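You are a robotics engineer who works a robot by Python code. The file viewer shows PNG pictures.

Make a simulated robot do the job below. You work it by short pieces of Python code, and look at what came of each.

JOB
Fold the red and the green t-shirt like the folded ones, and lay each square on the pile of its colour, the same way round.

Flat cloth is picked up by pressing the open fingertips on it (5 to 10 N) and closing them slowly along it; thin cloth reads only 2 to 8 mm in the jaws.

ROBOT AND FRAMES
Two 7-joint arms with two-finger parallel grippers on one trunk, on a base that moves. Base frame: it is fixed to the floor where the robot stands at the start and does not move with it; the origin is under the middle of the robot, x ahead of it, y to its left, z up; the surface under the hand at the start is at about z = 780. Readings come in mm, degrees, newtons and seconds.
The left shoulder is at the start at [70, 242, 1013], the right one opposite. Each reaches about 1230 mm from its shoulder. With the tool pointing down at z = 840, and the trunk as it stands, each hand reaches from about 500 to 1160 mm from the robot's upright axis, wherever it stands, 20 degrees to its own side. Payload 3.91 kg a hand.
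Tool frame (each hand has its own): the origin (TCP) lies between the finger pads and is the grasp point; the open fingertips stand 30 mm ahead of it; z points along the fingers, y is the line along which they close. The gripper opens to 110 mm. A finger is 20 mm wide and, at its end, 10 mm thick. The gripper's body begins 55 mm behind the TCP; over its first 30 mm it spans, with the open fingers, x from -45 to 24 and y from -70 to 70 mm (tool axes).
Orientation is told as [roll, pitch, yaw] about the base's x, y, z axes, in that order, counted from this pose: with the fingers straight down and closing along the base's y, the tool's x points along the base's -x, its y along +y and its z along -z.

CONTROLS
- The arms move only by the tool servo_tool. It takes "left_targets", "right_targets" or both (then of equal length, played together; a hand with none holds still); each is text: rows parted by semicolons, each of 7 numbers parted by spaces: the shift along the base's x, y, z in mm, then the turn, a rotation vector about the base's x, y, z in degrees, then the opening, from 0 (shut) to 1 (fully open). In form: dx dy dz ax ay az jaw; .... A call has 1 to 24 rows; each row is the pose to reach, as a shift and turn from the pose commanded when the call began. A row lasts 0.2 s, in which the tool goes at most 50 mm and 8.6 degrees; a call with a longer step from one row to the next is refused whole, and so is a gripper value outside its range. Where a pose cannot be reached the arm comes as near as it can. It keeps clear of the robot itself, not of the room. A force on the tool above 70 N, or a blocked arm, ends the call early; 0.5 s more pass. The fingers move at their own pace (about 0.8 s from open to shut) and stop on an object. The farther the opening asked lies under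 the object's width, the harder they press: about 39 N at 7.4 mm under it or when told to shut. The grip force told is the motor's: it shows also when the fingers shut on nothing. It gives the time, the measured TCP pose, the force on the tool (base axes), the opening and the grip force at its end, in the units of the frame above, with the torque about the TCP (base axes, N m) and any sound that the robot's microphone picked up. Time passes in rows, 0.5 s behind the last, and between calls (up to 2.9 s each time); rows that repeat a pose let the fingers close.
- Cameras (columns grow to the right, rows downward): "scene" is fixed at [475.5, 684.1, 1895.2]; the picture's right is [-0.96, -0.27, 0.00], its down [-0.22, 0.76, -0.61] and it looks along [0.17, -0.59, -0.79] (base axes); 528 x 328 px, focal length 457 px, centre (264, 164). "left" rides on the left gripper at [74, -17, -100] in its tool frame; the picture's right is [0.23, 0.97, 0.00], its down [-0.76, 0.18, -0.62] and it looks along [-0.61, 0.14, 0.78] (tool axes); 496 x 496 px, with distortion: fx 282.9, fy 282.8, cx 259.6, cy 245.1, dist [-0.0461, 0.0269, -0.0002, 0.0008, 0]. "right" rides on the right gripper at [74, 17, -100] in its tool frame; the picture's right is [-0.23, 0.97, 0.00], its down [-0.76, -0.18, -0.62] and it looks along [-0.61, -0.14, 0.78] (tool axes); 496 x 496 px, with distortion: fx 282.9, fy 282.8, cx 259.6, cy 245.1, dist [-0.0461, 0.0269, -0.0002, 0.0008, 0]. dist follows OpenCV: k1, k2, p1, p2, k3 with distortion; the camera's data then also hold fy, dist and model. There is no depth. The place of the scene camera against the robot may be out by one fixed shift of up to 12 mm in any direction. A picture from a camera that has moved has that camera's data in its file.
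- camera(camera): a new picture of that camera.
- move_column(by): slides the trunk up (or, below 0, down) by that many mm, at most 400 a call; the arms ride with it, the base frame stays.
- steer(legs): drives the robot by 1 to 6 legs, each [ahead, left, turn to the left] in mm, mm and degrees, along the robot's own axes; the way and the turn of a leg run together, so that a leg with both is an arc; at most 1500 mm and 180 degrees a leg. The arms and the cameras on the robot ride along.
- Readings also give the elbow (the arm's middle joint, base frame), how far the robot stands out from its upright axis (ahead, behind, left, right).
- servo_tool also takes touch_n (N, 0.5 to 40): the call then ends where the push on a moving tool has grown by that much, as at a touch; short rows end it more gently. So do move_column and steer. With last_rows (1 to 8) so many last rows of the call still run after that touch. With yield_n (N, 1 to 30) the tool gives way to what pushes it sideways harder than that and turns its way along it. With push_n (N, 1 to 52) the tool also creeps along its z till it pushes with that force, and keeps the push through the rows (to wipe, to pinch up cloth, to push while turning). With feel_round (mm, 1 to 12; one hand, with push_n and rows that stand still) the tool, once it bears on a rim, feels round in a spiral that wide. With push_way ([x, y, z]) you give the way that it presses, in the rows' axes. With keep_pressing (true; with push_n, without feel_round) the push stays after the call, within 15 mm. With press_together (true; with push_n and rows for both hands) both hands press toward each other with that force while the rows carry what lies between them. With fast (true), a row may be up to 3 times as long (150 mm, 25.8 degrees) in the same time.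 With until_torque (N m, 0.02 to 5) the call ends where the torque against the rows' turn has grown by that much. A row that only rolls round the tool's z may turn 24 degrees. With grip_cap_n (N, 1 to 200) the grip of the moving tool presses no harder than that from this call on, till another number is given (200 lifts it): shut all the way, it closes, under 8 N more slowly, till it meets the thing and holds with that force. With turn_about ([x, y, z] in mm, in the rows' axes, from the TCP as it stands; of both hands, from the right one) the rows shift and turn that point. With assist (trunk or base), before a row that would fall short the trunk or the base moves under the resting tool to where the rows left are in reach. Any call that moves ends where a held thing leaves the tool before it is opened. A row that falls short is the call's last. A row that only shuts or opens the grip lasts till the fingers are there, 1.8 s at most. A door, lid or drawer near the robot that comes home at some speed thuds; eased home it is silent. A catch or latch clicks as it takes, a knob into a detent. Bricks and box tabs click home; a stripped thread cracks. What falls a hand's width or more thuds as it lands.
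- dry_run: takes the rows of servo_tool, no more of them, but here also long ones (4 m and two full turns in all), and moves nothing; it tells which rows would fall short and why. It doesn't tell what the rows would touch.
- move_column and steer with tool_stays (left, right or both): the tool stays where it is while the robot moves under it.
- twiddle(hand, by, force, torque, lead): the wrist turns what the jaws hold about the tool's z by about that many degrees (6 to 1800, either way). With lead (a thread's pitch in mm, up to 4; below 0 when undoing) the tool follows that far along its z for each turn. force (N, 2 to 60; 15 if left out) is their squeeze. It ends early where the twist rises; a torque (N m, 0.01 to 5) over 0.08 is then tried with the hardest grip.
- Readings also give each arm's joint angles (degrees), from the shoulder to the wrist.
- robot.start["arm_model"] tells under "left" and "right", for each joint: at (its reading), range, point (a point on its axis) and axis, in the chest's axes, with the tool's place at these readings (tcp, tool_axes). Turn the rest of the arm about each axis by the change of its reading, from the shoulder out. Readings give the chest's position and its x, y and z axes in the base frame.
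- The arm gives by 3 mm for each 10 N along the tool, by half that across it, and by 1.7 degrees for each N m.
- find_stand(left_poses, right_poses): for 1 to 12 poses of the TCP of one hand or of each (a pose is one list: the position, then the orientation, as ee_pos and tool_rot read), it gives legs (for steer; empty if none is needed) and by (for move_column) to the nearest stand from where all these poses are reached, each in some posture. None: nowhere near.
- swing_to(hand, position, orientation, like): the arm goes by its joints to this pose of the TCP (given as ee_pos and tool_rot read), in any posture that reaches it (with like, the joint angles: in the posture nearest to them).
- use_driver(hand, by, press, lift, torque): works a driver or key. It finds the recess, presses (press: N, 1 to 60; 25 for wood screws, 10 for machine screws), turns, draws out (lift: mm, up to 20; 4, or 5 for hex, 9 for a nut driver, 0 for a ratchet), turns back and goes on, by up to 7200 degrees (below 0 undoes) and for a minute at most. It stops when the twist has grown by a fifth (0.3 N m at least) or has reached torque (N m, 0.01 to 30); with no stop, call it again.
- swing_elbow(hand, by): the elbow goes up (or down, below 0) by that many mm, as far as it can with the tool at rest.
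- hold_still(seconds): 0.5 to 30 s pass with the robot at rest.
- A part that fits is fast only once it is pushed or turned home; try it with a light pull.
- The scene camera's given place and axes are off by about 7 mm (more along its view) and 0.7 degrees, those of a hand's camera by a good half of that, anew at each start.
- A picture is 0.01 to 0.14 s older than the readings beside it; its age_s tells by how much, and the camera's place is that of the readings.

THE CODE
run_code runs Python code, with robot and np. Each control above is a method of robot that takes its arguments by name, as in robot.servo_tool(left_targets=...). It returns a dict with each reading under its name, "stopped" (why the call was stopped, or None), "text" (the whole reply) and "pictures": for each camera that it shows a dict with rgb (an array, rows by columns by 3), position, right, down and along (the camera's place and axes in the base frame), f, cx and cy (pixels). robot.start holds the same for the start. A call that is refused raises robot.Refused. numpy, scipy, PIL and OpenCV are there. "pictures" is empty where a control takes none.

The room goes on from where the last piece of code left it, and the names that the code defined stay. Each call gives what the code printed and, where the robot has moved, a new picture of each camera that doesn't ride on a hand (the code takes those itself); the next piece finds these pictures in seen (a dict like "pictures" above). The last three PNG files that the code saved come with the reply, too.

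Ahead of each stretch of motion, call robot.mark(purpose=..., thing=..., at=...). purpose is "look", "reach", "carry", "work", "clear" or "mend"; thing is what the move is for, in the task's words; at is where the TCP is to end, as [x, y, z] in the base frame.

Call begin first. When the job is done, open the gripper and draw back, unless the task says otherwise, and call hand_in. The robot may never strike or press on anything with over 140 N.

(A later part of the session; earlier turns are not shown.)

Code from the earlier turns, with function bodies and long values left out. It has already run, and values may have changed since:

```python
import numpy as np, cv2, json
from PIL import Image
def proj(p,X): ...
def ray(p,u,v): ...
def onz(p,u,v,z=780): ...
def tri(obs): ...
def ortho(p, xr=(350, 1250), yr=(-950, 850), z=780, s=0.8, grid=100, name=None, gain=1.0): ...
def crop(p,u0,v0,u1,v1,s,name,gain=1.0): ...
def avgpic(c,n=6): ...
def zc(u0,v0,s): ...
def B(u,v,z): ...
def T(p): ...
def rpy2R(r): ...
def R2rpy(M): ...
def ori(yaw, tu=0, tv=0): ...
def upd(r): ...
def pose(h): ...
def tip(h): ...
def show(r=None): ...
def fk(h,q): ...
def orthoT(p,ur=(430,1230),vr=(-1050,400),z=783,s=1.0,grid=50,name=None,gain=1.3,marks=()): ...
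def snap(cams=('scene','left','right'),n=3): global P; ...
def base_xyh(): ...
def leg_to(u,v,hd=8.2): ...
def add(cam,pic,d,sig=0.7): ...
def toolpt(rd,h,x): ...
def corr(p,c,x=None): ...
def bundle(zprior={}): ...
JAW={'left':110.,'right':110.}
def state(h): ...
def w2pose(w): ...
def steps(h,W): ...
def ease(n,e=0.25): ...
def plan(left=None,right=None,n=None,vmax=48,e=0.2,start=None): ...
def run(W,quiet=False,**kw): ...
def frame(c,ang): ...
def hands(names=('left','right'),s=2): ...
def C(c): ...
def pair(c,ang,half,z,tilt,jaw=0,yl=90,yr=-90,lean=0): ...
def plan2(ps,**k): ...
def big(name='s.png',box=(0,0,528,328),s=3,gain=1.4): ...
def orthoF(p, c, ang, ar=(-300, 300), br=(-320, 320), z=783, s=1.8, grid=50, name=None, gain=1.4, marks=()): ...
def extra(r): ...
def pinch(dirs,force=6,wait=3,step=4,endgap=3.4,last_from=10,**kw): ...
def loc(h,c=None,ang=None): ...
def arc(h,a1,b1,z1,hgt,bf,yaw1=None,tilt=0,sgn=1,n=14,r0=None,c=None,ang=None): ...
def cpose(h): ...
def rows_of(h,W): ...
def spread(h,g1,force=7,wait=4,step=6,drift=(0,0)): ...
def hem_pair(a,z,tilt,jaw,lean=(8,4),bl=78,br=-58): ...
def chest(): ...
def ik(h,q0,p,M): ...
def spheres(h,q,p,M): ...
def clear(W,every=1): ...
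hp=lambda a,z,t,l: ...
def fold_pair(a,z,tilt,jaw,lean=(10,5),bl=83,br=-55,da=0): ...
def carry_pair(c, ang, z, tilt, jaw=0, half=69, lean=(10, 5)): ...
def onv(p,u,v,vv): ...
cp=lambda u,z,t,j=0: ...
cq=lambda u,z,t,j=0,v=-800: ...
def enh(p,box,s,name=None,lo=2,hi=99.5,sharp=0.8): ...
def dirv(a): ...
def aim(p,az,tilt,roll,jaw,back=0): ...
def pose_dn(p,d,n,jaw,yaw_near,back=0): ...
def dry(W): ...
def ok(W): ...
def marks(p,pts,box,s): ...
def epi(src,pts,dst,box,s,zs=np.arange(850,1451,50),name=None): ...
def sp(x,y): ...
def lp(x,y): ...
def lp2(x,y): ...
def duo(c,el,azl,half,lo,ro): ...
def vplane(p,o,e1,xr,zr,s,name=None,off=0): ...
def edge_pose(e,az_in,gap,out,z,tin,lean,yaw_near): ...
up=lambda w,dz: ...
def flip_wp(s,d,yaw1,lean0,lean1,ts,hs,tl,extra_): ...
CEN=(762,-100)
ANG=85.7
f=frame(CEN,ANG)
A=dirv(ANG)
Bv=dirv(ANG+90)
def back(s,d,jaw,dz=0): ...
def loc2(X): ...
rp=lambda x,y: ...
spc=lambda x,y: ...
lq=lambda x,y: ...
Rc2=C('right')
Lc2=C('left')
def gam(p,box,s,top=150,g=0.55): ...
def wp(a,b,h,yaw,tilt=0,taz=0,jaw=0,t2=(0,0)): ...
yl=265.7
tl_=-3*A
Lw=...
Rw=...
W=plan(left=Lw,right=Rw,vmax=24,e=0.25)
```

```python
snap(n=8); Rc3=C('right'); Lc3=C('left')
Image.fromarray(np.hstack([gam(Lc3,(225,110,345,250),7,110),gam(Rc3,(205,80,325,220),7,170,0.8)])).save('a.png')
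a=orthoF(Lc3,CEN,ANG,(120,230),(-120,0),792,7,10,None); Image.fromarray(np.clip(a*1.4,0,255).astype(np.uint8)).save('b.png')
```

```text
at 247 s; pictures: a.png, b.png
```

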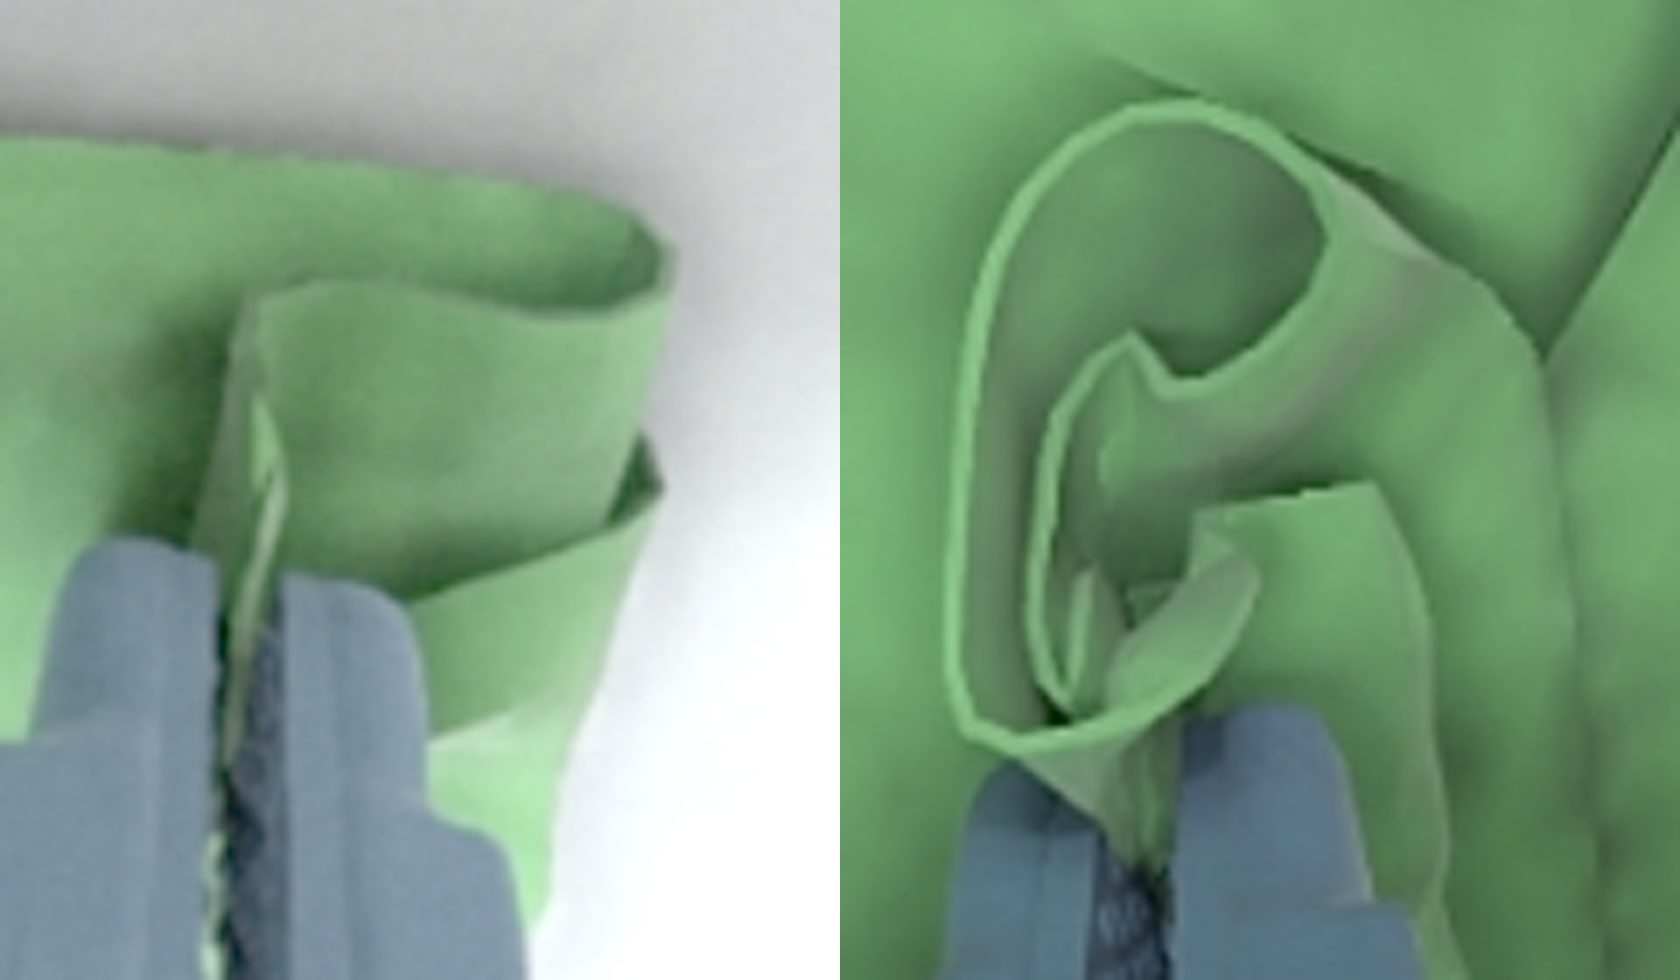

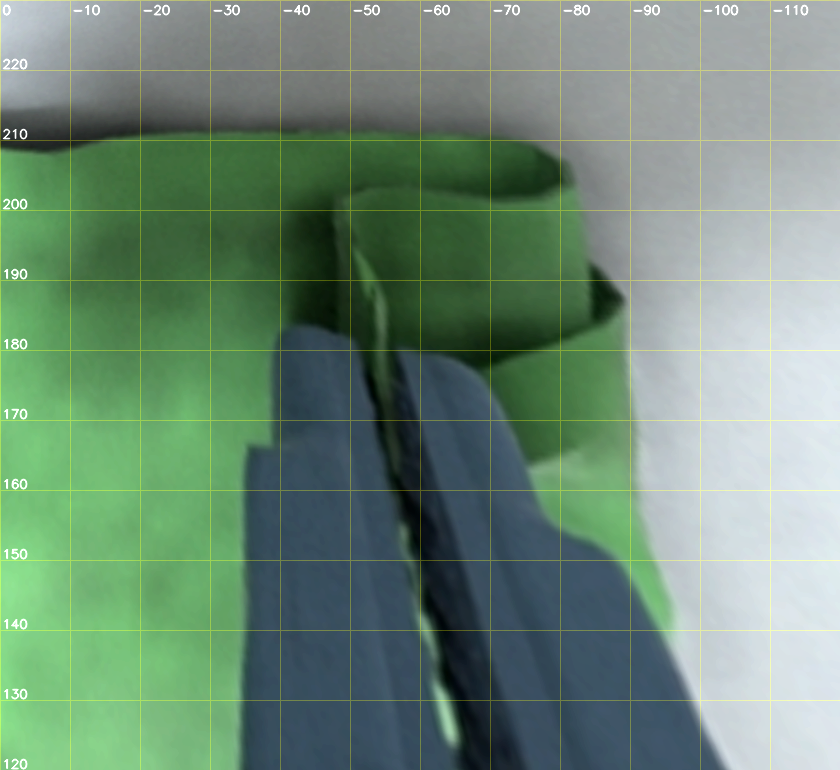

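```python
sl=state('left'); sr=state('right')
Lw=[wp(170.5,-51,16,yl,22,-4.3,20,tl_),wp(176,-30,11.5,yl,10,-4.3,20,tl_),wp(178,-8,13,yl,8,-4.3,20,tl_),wp(178,60,60,yl,2,-4.3,28,tl_),wp(176,160,75,yl,2,-4.3,31,-8*A)]
Rw=[back(sr,0,24,5),back(sr,14,30,8),back(sr,30,32,10),wp(-140,5,75,-62,14,29,32),wp(-138,-5,80,-62,8,29,32)]
Wa=plan(left=Lw[:1],right=Rw[:1],n=3,e=0.01)
Wb=plan(left=Lw[1:],right=Rw[1:],start={'left':np.array(Lw[0]),'right':np.array(Rw[0])},e=0.2,vmax=30)
W={h:np.vstack([Wa[h],Wb[h]]) for h in Wa}; print(len(W['left']),clear(W,3))
if ok(W):
    robot.mark(purpose='reach',thing='green t-shirt, near hem corner',at=[float(x) for x in w2pose(Lw[-1])[0]])
    r=run(W); hands()
    S=C('scene'); a=orthoF(S,CEN,ANG,(-320,260),(-150,290),786,1.6,50,None); b=orthoF(C('right'),CEN,ANG,(-272,-40),(-130,80),795,4,20,None); Image.fromarray(np.hstack([a,b])).save('a.png')
```

```text
14 [(190, 44, 45), (195, 44, 45), (203, 44, 45), (180, 44, 45), (203, 40, 45)]
every row is in reach
stopped: None t 249.9
left tip(u,v,z) [615.8  89.2 856.3] rot [2.0, -7.8, -86.3] F [0.2, 0.2, -0.4] gap 30.4 gf 0.1 q [118.9, 48.9, -115.2, 125.7, -75.3, 69.2, 156.1]
right tip(u,v,z) [ 756.9 -237.4  862.5] rot [8.1, 0.0, -53.8] F [0.2, 0.0, 0.0] gap 31.6 gf 0.0 q [119.1, 43.9, -118.8, 110.2, -77.9, 69.1, -57.3]
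  > left joints allow a turn about the tool's z of: [330.0, -30.0]
  > right joints allow a turn about the tool's z of: [240.0, -110.0]
at 250 s; pictures: scene, hands.png, a.png
```

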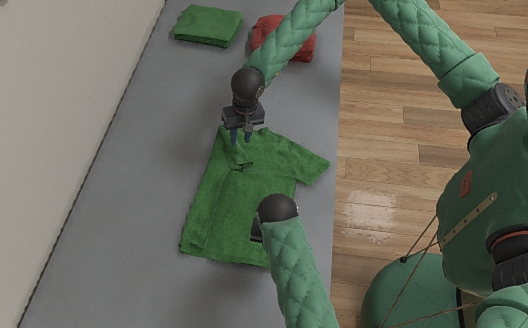

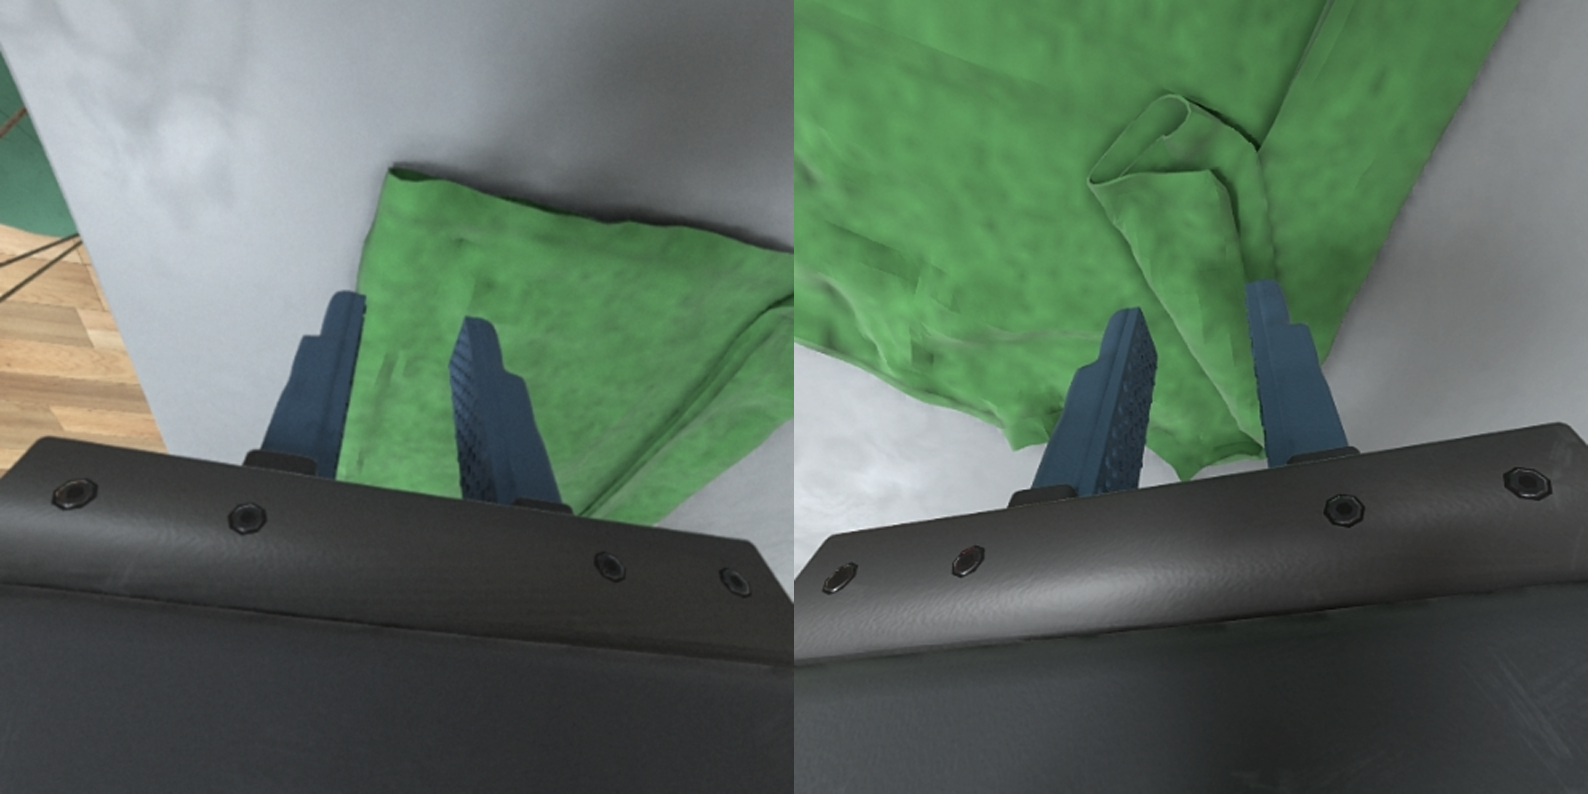

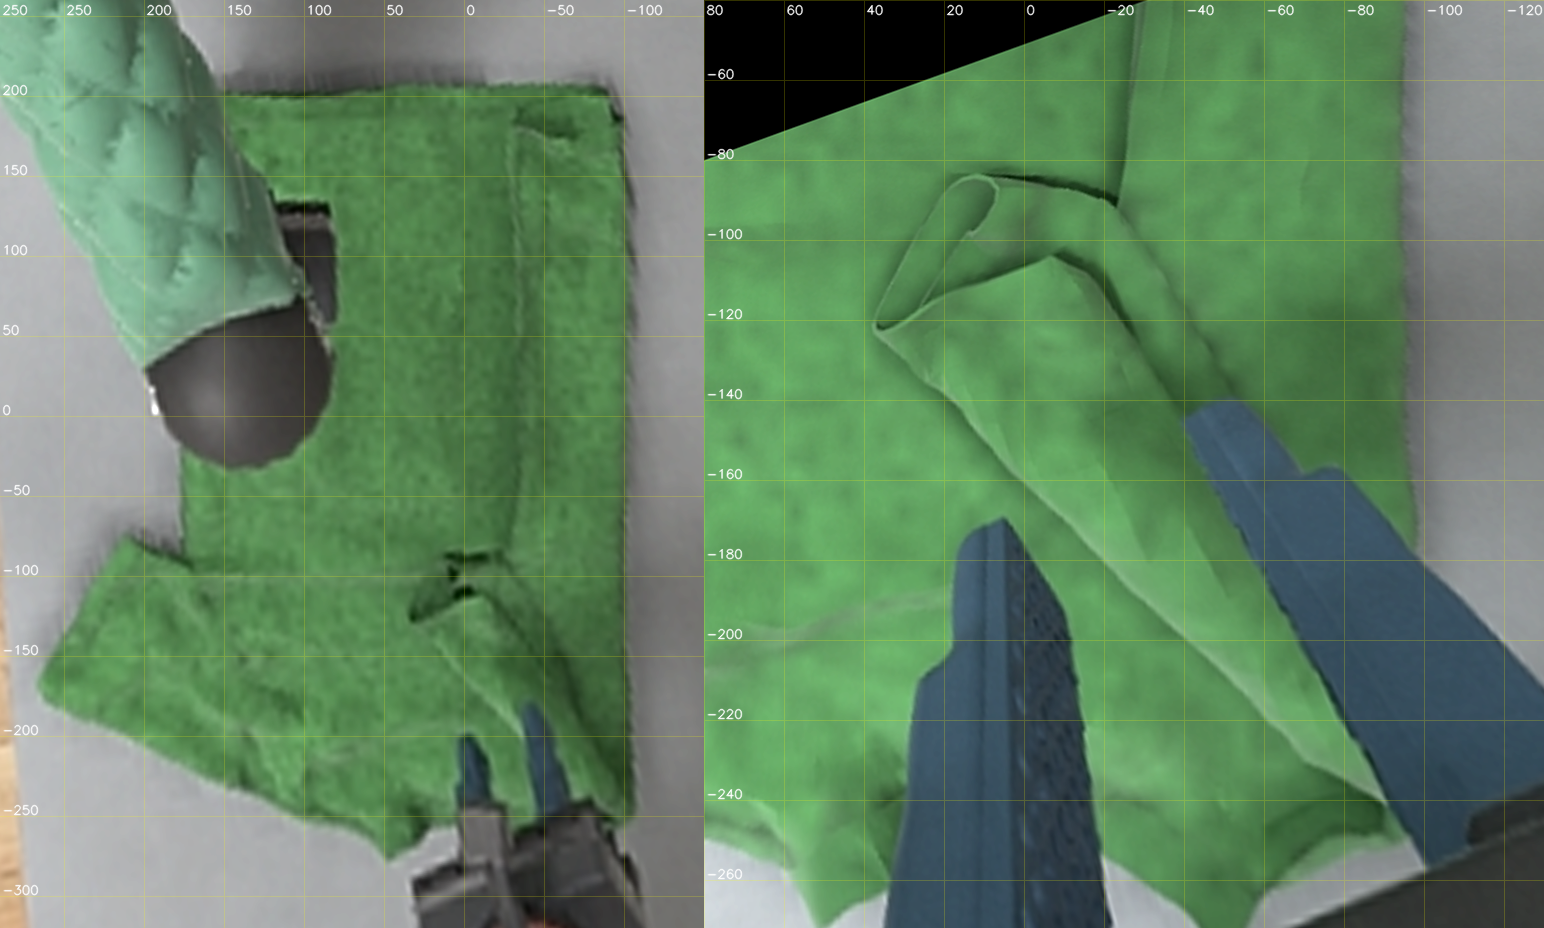

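```python
snap(n=8); Rc4=C('right'); S=C('scene')
rq=lambda x,y:((x-794)/1.6,y/1.6)
def onF(p,a,b,z): return tuple(proj(p,B(*f(a,b),z)[None])[0])
Image.fromarray(np.hstack([gam(Rc4,(170,45,320,195),6,170,0.8),enh(S,(215,140,265,190),18)])).save('a.png')
X,e=tri([(Rc4,*rq(1258,148)),(Rc3,*rq(1285,208))]); print('armpit',loc2(T(X)),e)
print(loc2(T(Rc4['position'])))
```

```text
armpit [-90.9 -25.3 787.4] [np.float64(0.1999421681130412), np.float64(0.19994216811298066)]
[-78.5  31.2 989.4]
at 250 s; pictures: a.png
```

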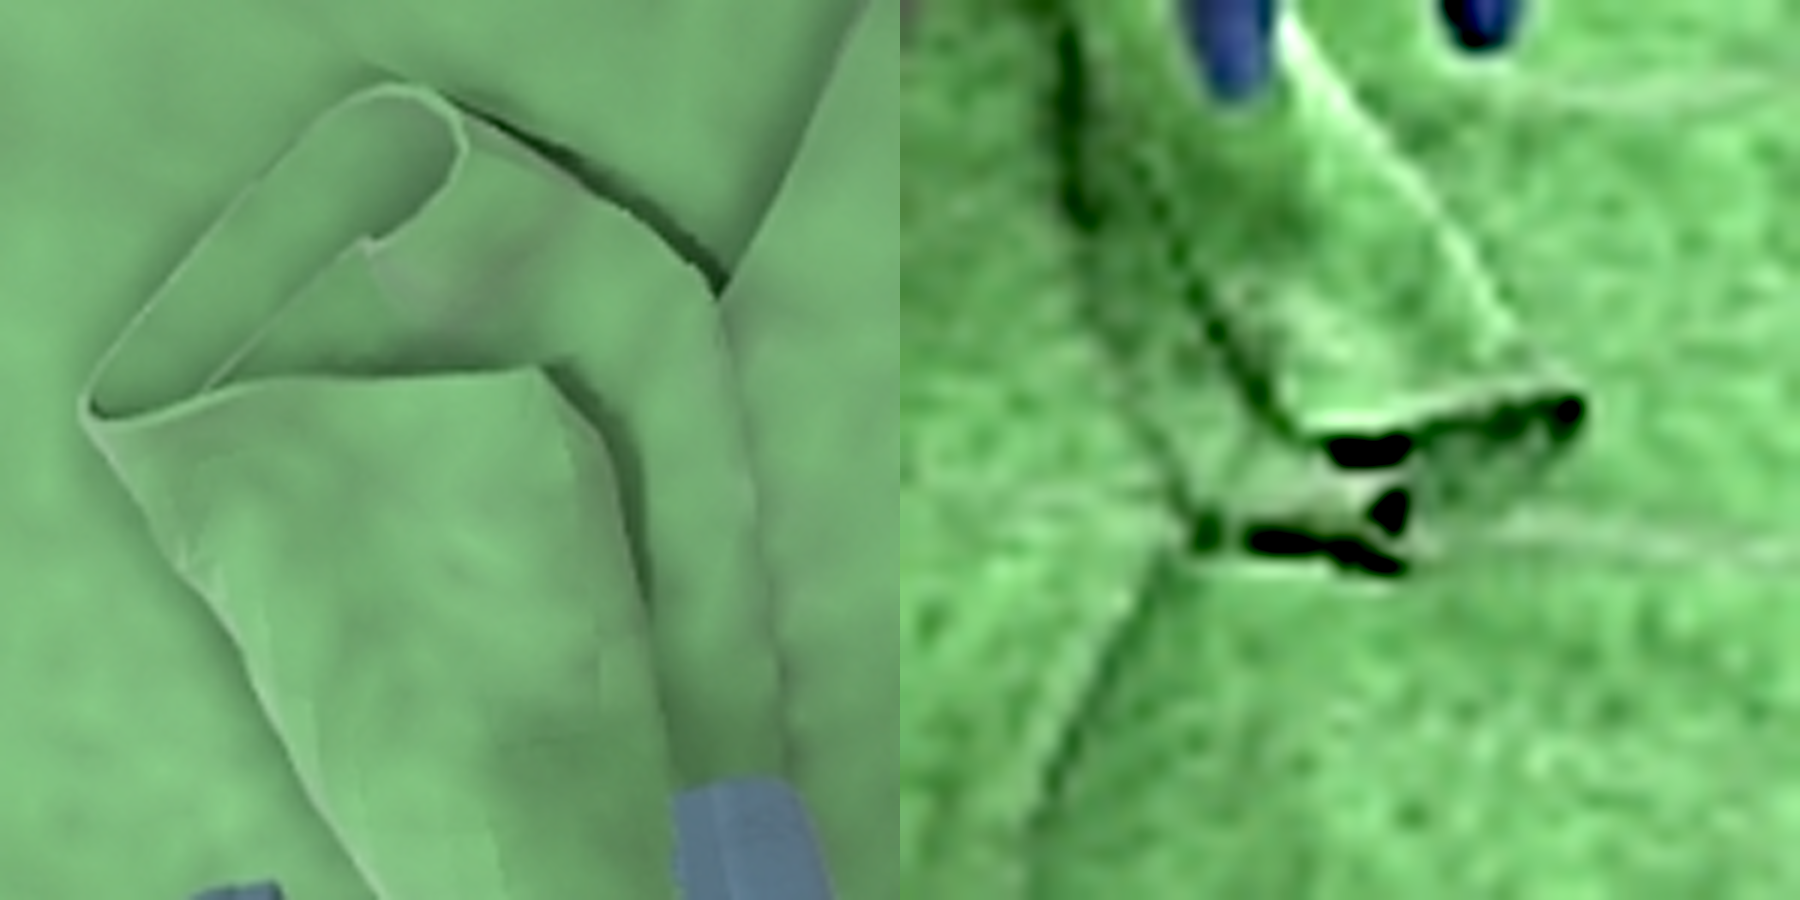

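```python
r6=lambda x,y:(170+x/6-.42,45+y/6-.42); s18=lambda x,y:(215+(x-900)/18-.47,140+y/18-.47)
for nme,a_,b_ in [('top corner',r6(538,370),s18(1335,430)),('fold end',r6(84,408),s18(1588,398)),('lower corner',r6(430,95),s18(1385,535)),('armpit',r6(718,298),s18(1185,535))]:
    X,e=tri([(Rc4,*a_),(S,*b_)]); print(nme,loc2(T(X)),np.round(e,1))
```

```text
top corner [-103.6   -4.6  799.9] [1.6 1.6]
fold end [-121.4   36.7  796.5] [0.6 0.6]
lower corner [-83.8  11.  800.3] [0.7 0.7]
armpit [-92.8 -27.7 777.8] [0.2 0.2]
at 250 s; pictures: none, as the robot has not moved
```

```python
maz=222
Rw=[wp(-112,-34,40,-130,8,maz,24),wp(-106,-41,14,-139,8,maz,24)]
Rs=[wp(-109,-38,9.5,-139,8,maz,24),wp(-135,-13,9.5,-139,6,maz,24),wp(-160,11,11,-139,-2,maz,24),wp(-186,36,11,-139,-8,maz,24),wp(-196,52,20,-138,-8,maz,25),wp(-170,130,66,-130,-2,maz,28),wp(-136,218,72,-124.5,3,-34.5,31)]
Wa=plan(right=Rw,vmax=30,e=0.2); Wb=plan(right=Rs[:5],start={'right':np.array(Rw[-1])},vmax=15,e=0.1); Wc=plan(right=Rs[5:],start={'right':np.array(Rs[4])},vmax=40,e=0.2)
W={'right':np.vstack([Wa['right'],Wb['right'],Wc['right']])}; print(len(Wa['right']),len(Wb['right']),len(Wc['right']),clear(W,4))
if ok(W):
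    robot.mark(purpose='work',thing='green t-shirt: brush the far sleeve flat',at=[float(x) for x in w2pose(Rs[3])[0]])
    r=run(Wa,quiet=True); r=run({'right':np.vstack([Wb['right'],Wc['right']])}); hands()
    S=C('scene'); a=orthoF(S,CEN,ANG,(-320,260),(-150,290),786,1.6,50,None); b=orthoF(C('right'),CEN,ANG,(-272,-40),(80,290),785,4,20,None); Image.fromarray(np.hstack([a,b])).save('a.png')
```

```text
12 11 6 [(206, 40, 45), (212, 40, 45), (223, 40, 27), (221, 40, 27), (246, 40, 27), (288, 40, 27), (264, 44, 27), (181, 44, 45)]
every row is in reach
stopped: None t 257.5
left tip(u,v,z) [615.5  89.  856.6] rot [1.9, -7.8, -86.3] F [0.1, 0.0, -0.6] gap 30.4 gf 0.1 q [118.8, 48.8, -115.2, 125.6, -75.3, 69.2, 156.0]
right tip(u,v,z) [ 534.5 -220.4  854.1] rot [2.9, -0.4, -116.5] F [0.1, 0.2, -0.1] gap 31.6 gf 0.1 q [125.8, 47.2, -120.4, 135.8, -77.9, 73.3, 25.6]
  > right joints allow a turn about the tool's z of: [150.0, -200.0]
at 258 s; pictures: scene, hands.png, a.png
```

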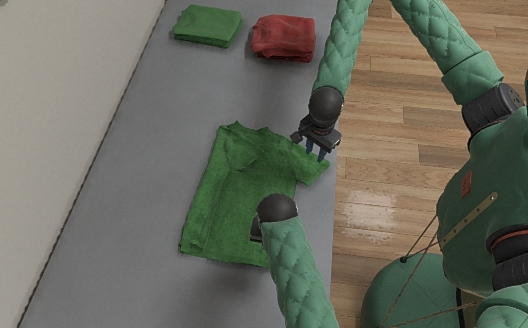

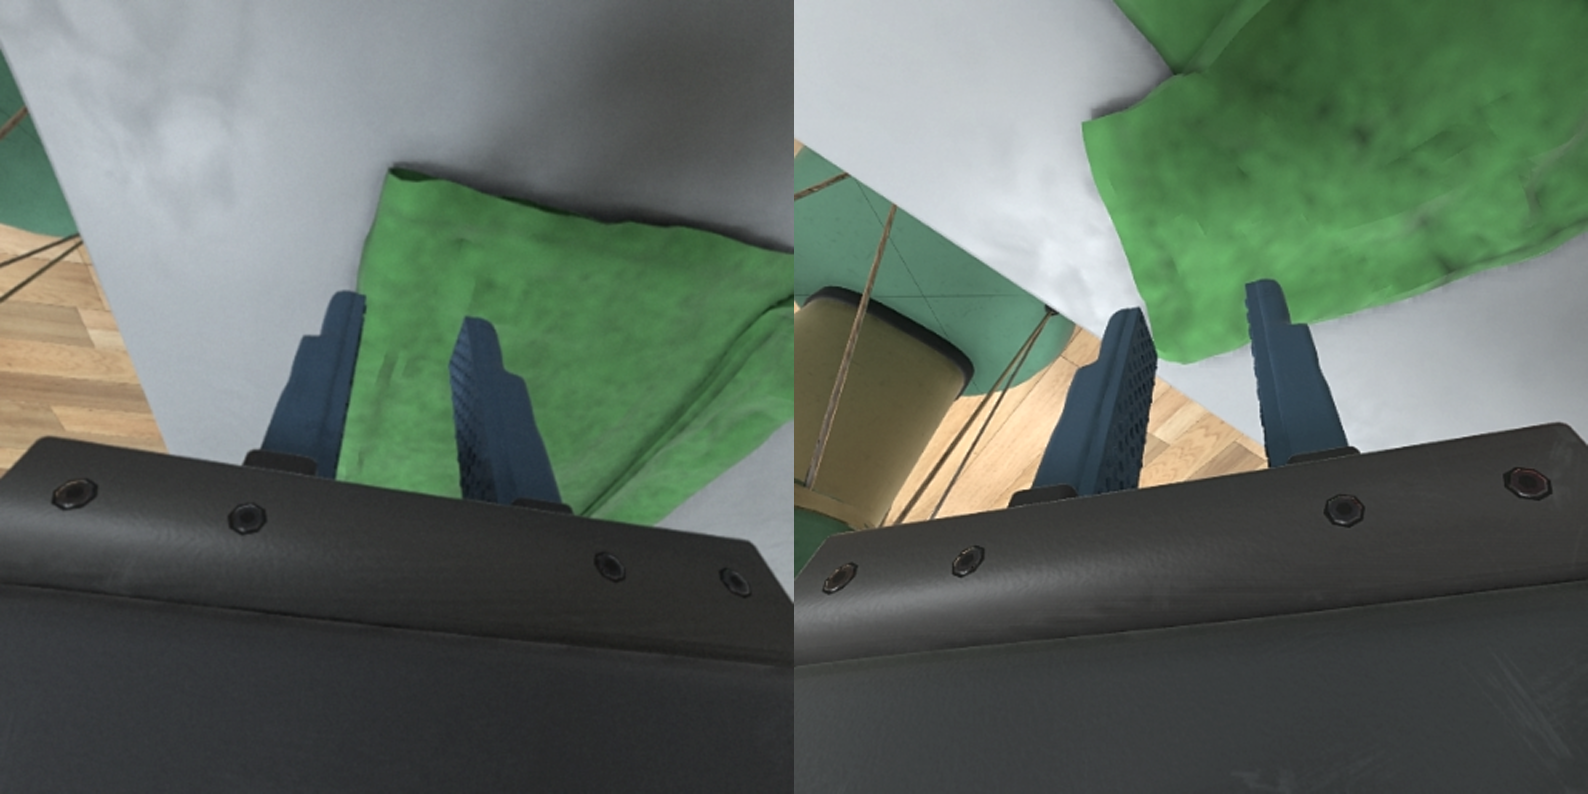

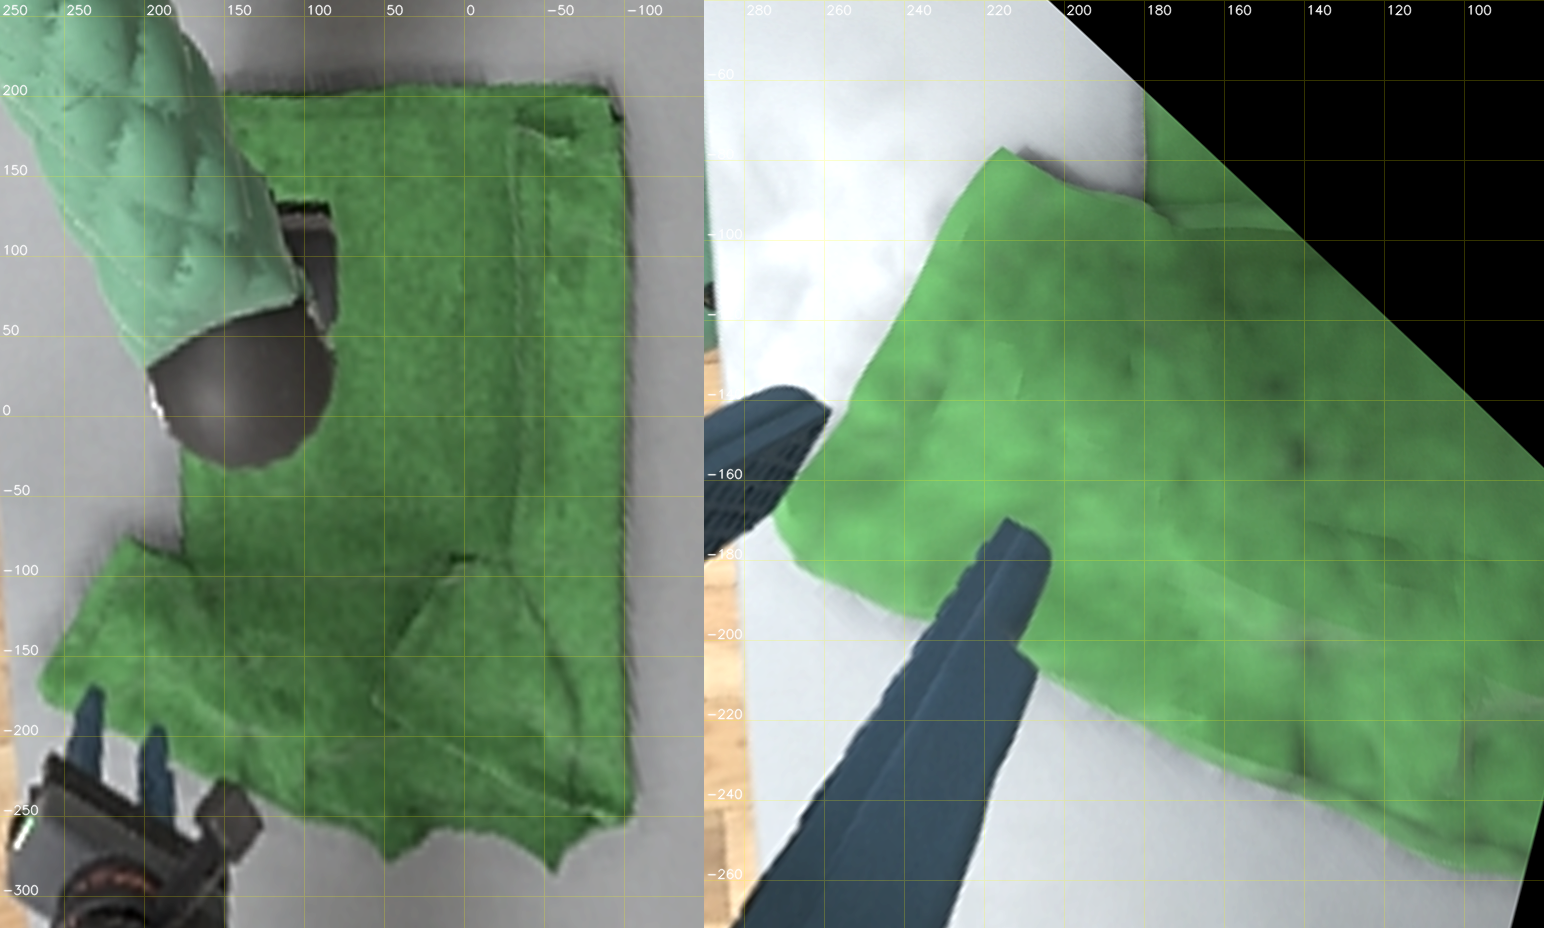

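```python
snap(n=6); Lc=C('left'); Rc_=C('right'); S=C('scene')
a=orthoF(Lc,CEN,ANG,(90,230),(-60,210),785,4,20,'a.png')
for nme,a_,b_ in [('cuff low',rq(1083,122),onF(S,-77,210,786)),('cuff top',rq(1168,362),onF(S,-178,262,786))]:
    X,e=tri([(Rc_,*a_),(S,*b_)]); print(nme,loc2(T(X)),np.round(e,1))
```

```text
cuff low [-76.6 212.1 788. ] [2.3 2.3]
cuff top [-165.8  262.1  802.5] [0.7 0.7]
at 258 s; pictures: a.png
```

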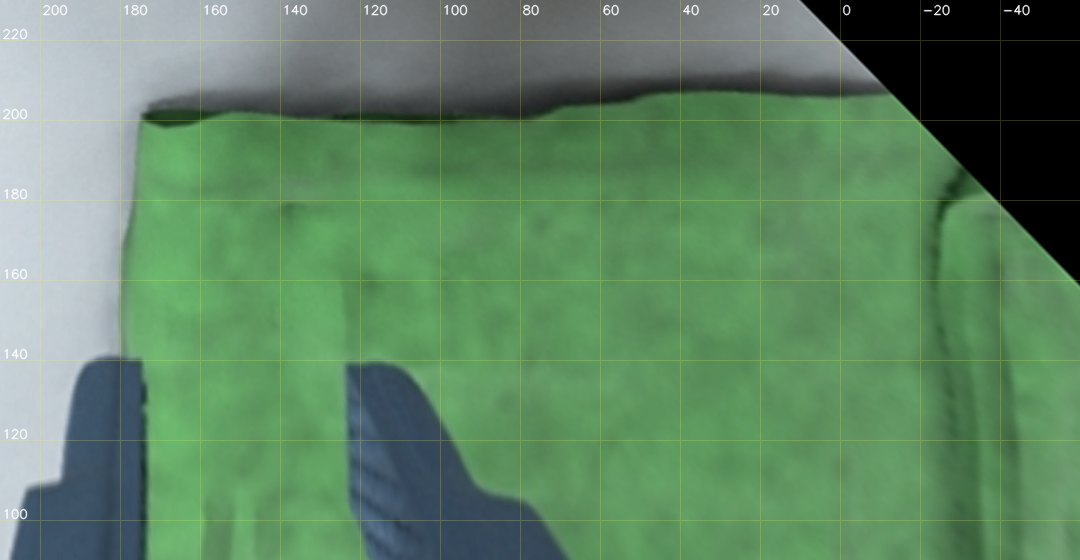

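```python
gl=edge_pose(f(178,177.5),-4.3,30,3,785.5,4,(85.7,-3),264); gr=edge_pose(f(-123,241),-34.5,31,4,785.5,4,(55,0),-124)
print(np.round(gl,1),np.round(gr,1))
W=plan(left=[up(gl,28),gl],right=[up(gr,28),gr],vmax=22,e=0.3); print(len(W['left']),clear(W,4))
if ok(W):
    robot.mark(purpose='reach',thing='green t-shirt, near hem corner and near cuff',at=[float(x) for x in w2pose(gr)[0]])
    r=run(W); hands()
```

```text
[610.3  89.9 785.5 265.7   3.8  -3.3  30. ] [ 521.9 -211.1  785.5 -124.5    3.3   -2.3   31. ]
5 [(175, 44, 45), (162, 44, 45)]
every row is in reach
stopped: None t 260.4
left tip(u,v,z) [610.4  88.9 785.9] rot [4.1, -3.3, -86.2] F [-0.2, 0.4, -0.4] gap 30.4 gf 0.0 q [115.1, 46.3, -119.3, 127.7, -86.0, 67.0, 162.4]
right tip(u,v,z) [ 522.  -211.   785.3] rot [4.3, 0.1, -116.0] F [0.2, 0.2, -0.1] gap 27.6 gf 0.1 q [120.7, 44.7, -124.0, 138.2, -88.0, 68.9, 32.0]
  > left joints allow a turn about the tool's z of: [330.0, -10.0]
  > right joints allow a turn about the tool's z of: [140.0, -200.0]
at 260 s; pictures: scene, hands.png
```

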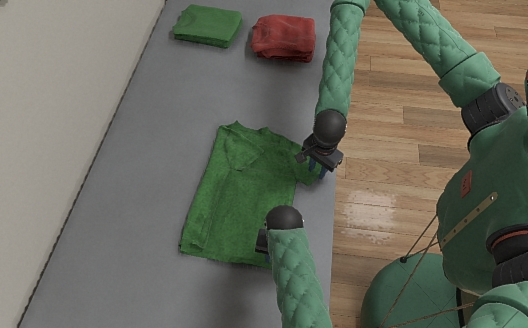

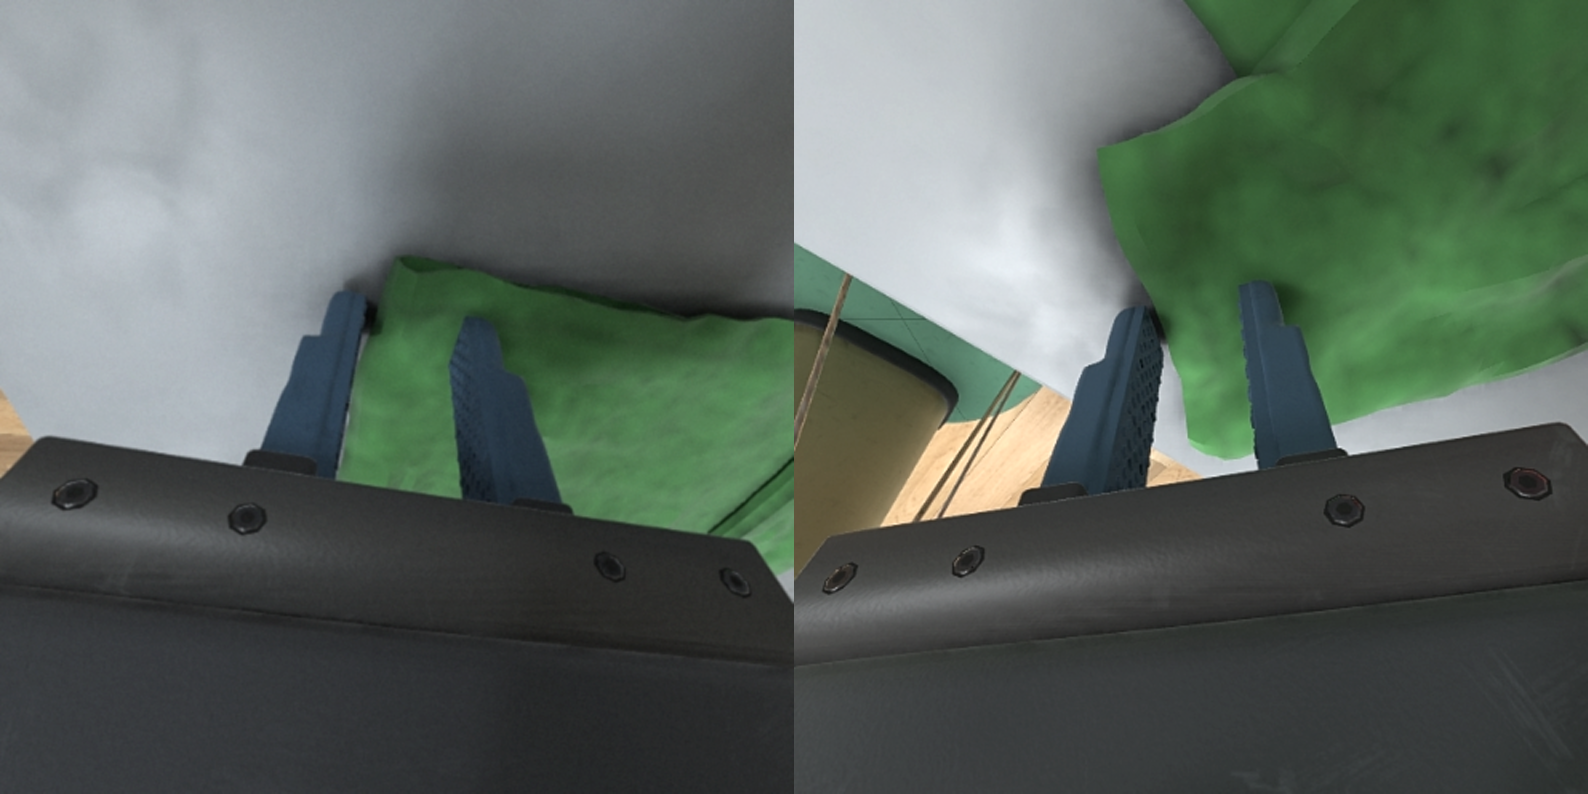

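```python
JAW['right']=27.6
r=pinch({'left':dirv(-4.3)*0.85,'right':dirv(-34.5)*0.85},force=6,wait=4); hands()
print(loc2(state('left')[:3]),loc2(state('right')[:3]))
```

```text
stopped: None t 263.0
left tip(u,v,z) [621.6  88.1 782.1] rot [4.1, -3.3, -86.2] F [-1.7, -0.6, 5.9] gap 3.1 gf 10.8 q [114.3, 45.8, -119.1, 126.1, -85.9, 66.9, 161.3]
right tip(u,v,z) [ 530.4 -216.6  782. ] rot [3.9, 0.3, -116.1] F [-1.2, 1.3, 6.6] gap 2.8 gf 37.8 q [120.1, 45.5, -124.2, 137.2, -88.1, 68.9, 30.4]
[177.  154.1 782.1] [-133.7  222.2  782. ]
at 263 s; pictures: scene, hands.png
```

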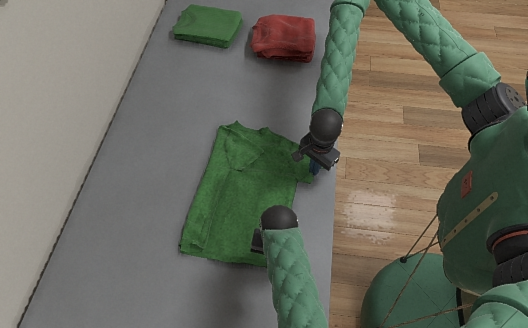

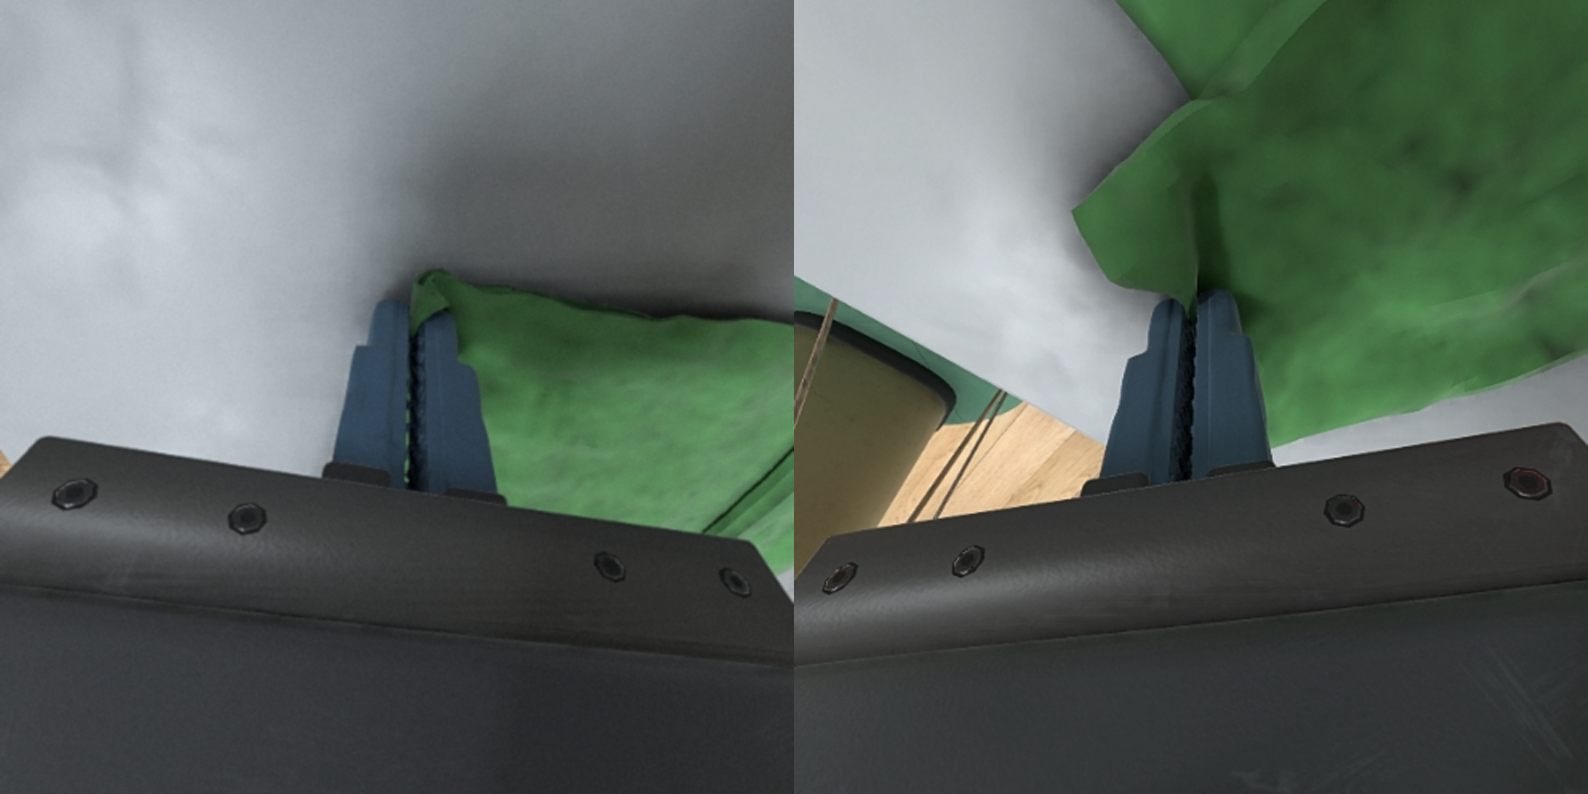

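```python
Lw=[wp(177,b,h,yl,t,175.7,0,tl_) for b,h,t in [(152,14,-3),(136,35,1),(104,48,8),(76,39,16),(56,24,22),(44,14,25)]]
Rw=[wp(a,b,h,y,t,az) for a,b,h,y,t,az in [(-134,216,22,-122,-3,148),(-134,181,65,-112,2,158),(-134,110,101,-96,9,174),(-134,42,83,-80,16,190),(-134,-6,47,-68,22,202),(-134,-30,22,-63,25,207)]]
W=plan(left=Lw,right=Rw,vmax=25,e=0.25); print(len(W['left']),clear(W,3))
if ok(W):
    robot.mark(purpose='work',thing='green t-shirt: fold the near side in',at=[float(x) for x in w2pose(Rw[-1])[0]])
    r=run(W); hands()
    S=C('scene'); orthoF(S,CEN,ANG,(-320,260),(-170,200),790,1.7,50,'a.png')
```

```text
18 [(167, 44, 45), (165, 44, 45), (162, 44, 45), (156, 44, 45), (143, 44, 45), (132, 44, 45)]
every row is in reach
stopped: None t 267.1
left tip(u,v,z) [731.8  80.3 796.7] rot [-24.9, -2.8, -85.6] F [0.0, -0.1, -0.3] gap 2.5 gf 8.7 q [107.3, 34.5, -115.1, 95.7, -56.2, 87.7, 138.1]
right tip(u,v,z) [ 782.1 -236.   804.5] rot [-24.7, 0.0, -54.8] F [0.0, 0.4, -0.1] gap 2.8 gf 37.3 q [107.7, 31.7, -116.0, 89.6, -64.4, 96.2, -65.2]
  > left joints allow a turn about the tool's z of: [320.0, -50.0]
  > right joints allow a turn about the tool's z of: [250.0, -110.0]
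at 267 s; pictures: scene, hands.png, a.png
```

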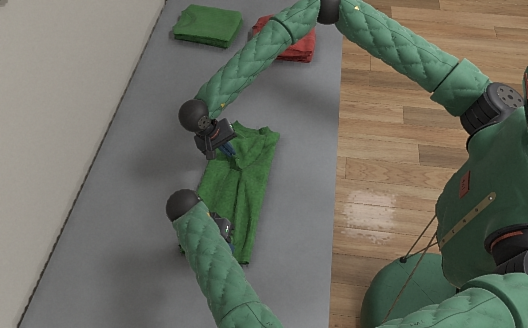

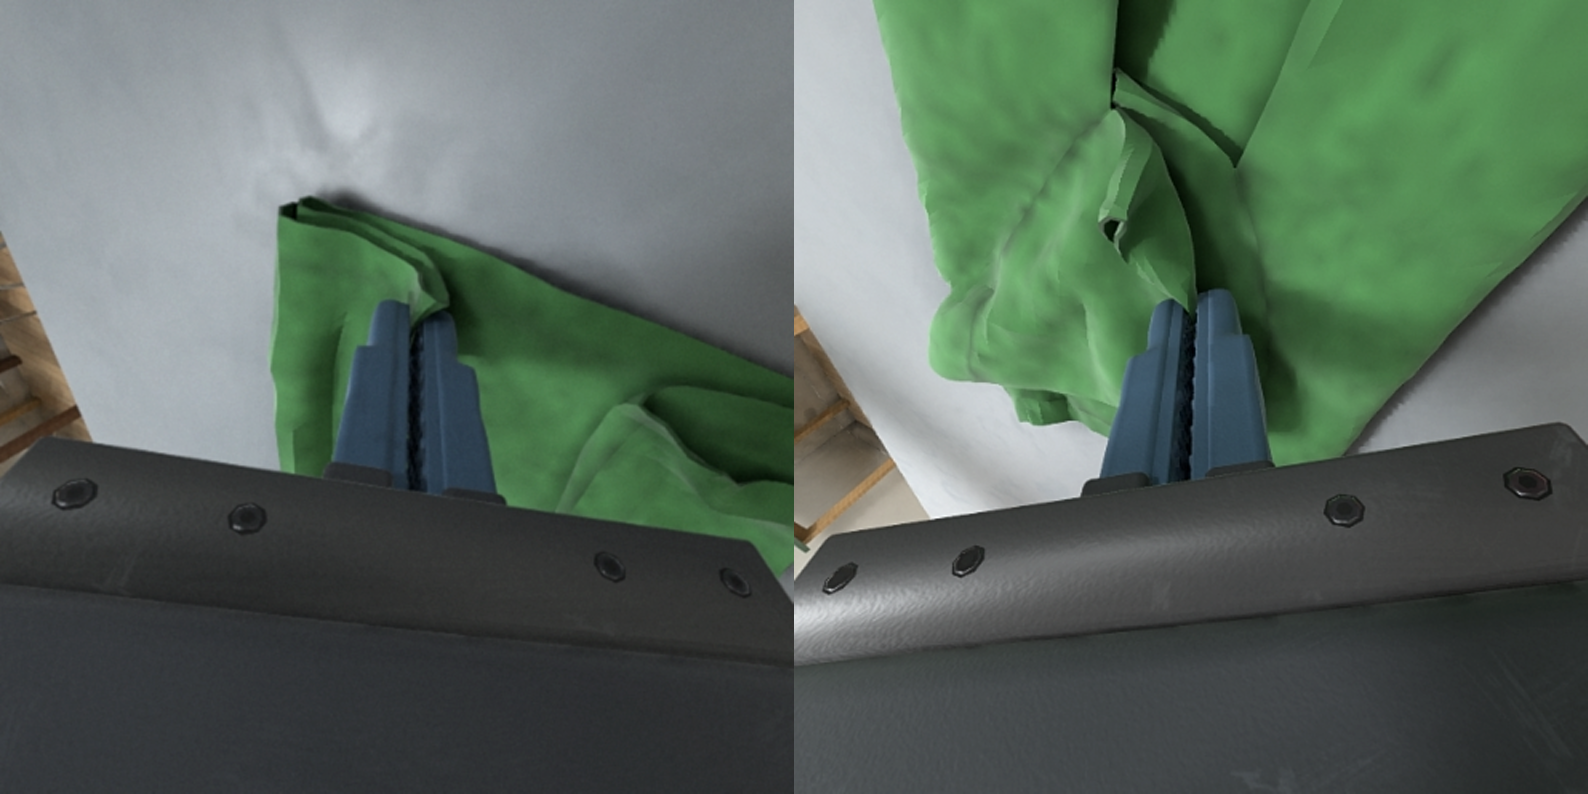

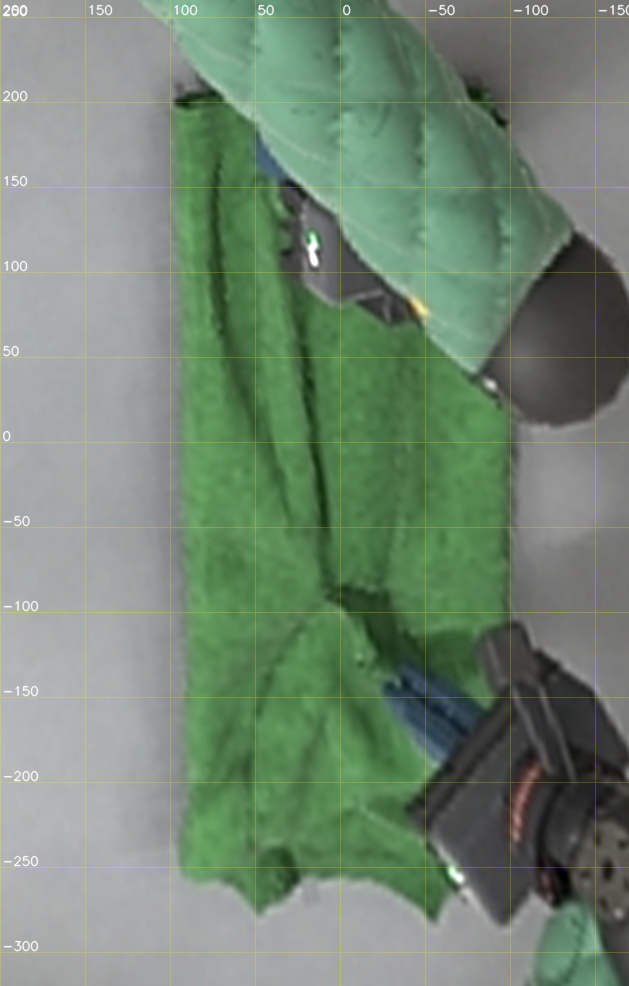

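```python
sl=state('left'); sr=state('right')
o=np.array([(dirv(27)@A),(dirv(27)@Bv)]); c0=np.array([-134.,-30.]); side=np.array([dirv(117)@A,dirv(117)@Bv])
Lw=[wp(177,38,12,yl,25,175.7,0,tl_),wp(177,38,15,yl,22,175.7,20,tl_),wp(182,18,11.5,yl,10,175.7,20,tl_),wp(184,-2,14,yl,8,175.7,20,tl_),wp(186,10,50,250,3,175.7,26,tl_),wp(190,50,72,215,0,175.7,33,tl_)]
Rw=[wp(*(c0+2*o),22,-63,24,207,0),wp(*(c0+2*o),27,-63,18,207,50),wp(*(c0+20*o+10*side),18,-63,8,207,50),wp(*(c0+50*o+14*side),17,-63,6,207,50),wp(*(c0+58*o+16*side),45,-66,4,207,44),wp(-105,-55,85,-72,0,207,36)]
Wa=plan(left=Lw[:1],right=Rw[:1],n=2,e=0.01)
Wa2=plan(left=Lw[1:2],right=Rw[1:2],start={'left':np.array(Lw[0]),'right':np.array(Rw[0])},n=3,e=0.01)
Wb=plan(left=Lw[2:],right=Rw[2:],start={'left':np.array(Lw[1]),'right':np.array(Rw[1])},e=0.2,vmax=18)
W={h:np.vstack([Wa[h],Wa2[h],Wb[h]]) for h in Wa}; print(len(W['left']),clear(W,3))
if ok(W):
    robot.mark(purpose='work',thing='green t-shirt: smooth the near flap and cuff',at=[float(x) for x in w2pose(Rw[3])[0]])
    r=run(W); hands()
    S=C('scene'); a=orthoF(S,CEN,ANG,(-320,260),(-150,150),790,1.6,50,None); b=orthoF(C('right'),CEN,ANG,(-272,-40),(-120,120),795,4,20,None); Image.fromarray(np.hstack([a,b])).save('a.png')
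```

```text
18 [(129, 44, 45), (132, 44, 45), (135, 44, 45), (118, 44, 45), (117, 41, 45), (130, 41, 45)]
every row is in reach
stopped: None t 271.5
left tip(u,v,z) [726.2  93.3 853.5] rot [2.1, -2.1, -136.6] F [0.3, 0.0, -0.3] gap 32.5 gf 0.1 q [112.4, 42.7, -110.7, 109.9, -74.9, 77.3, 97.7]
right tip(u,v,z) [ 809.1 -208.8  867.6] rot [-0.4, -0.2, -63.8] F [0.3, 0.2, 0.0] gap 35.6 gf 0.0 q [112.5, 36.9, -112.1, 97.7, -73.5, 80.1, -51.8]
  > left joints allow a turn about the tool's z of: [270.0, -90.0]
  > right joints allow a turn about the tool's z of: [240.0, -120.0]
at 271 s; pictures: scene, hands.png, a.png
```

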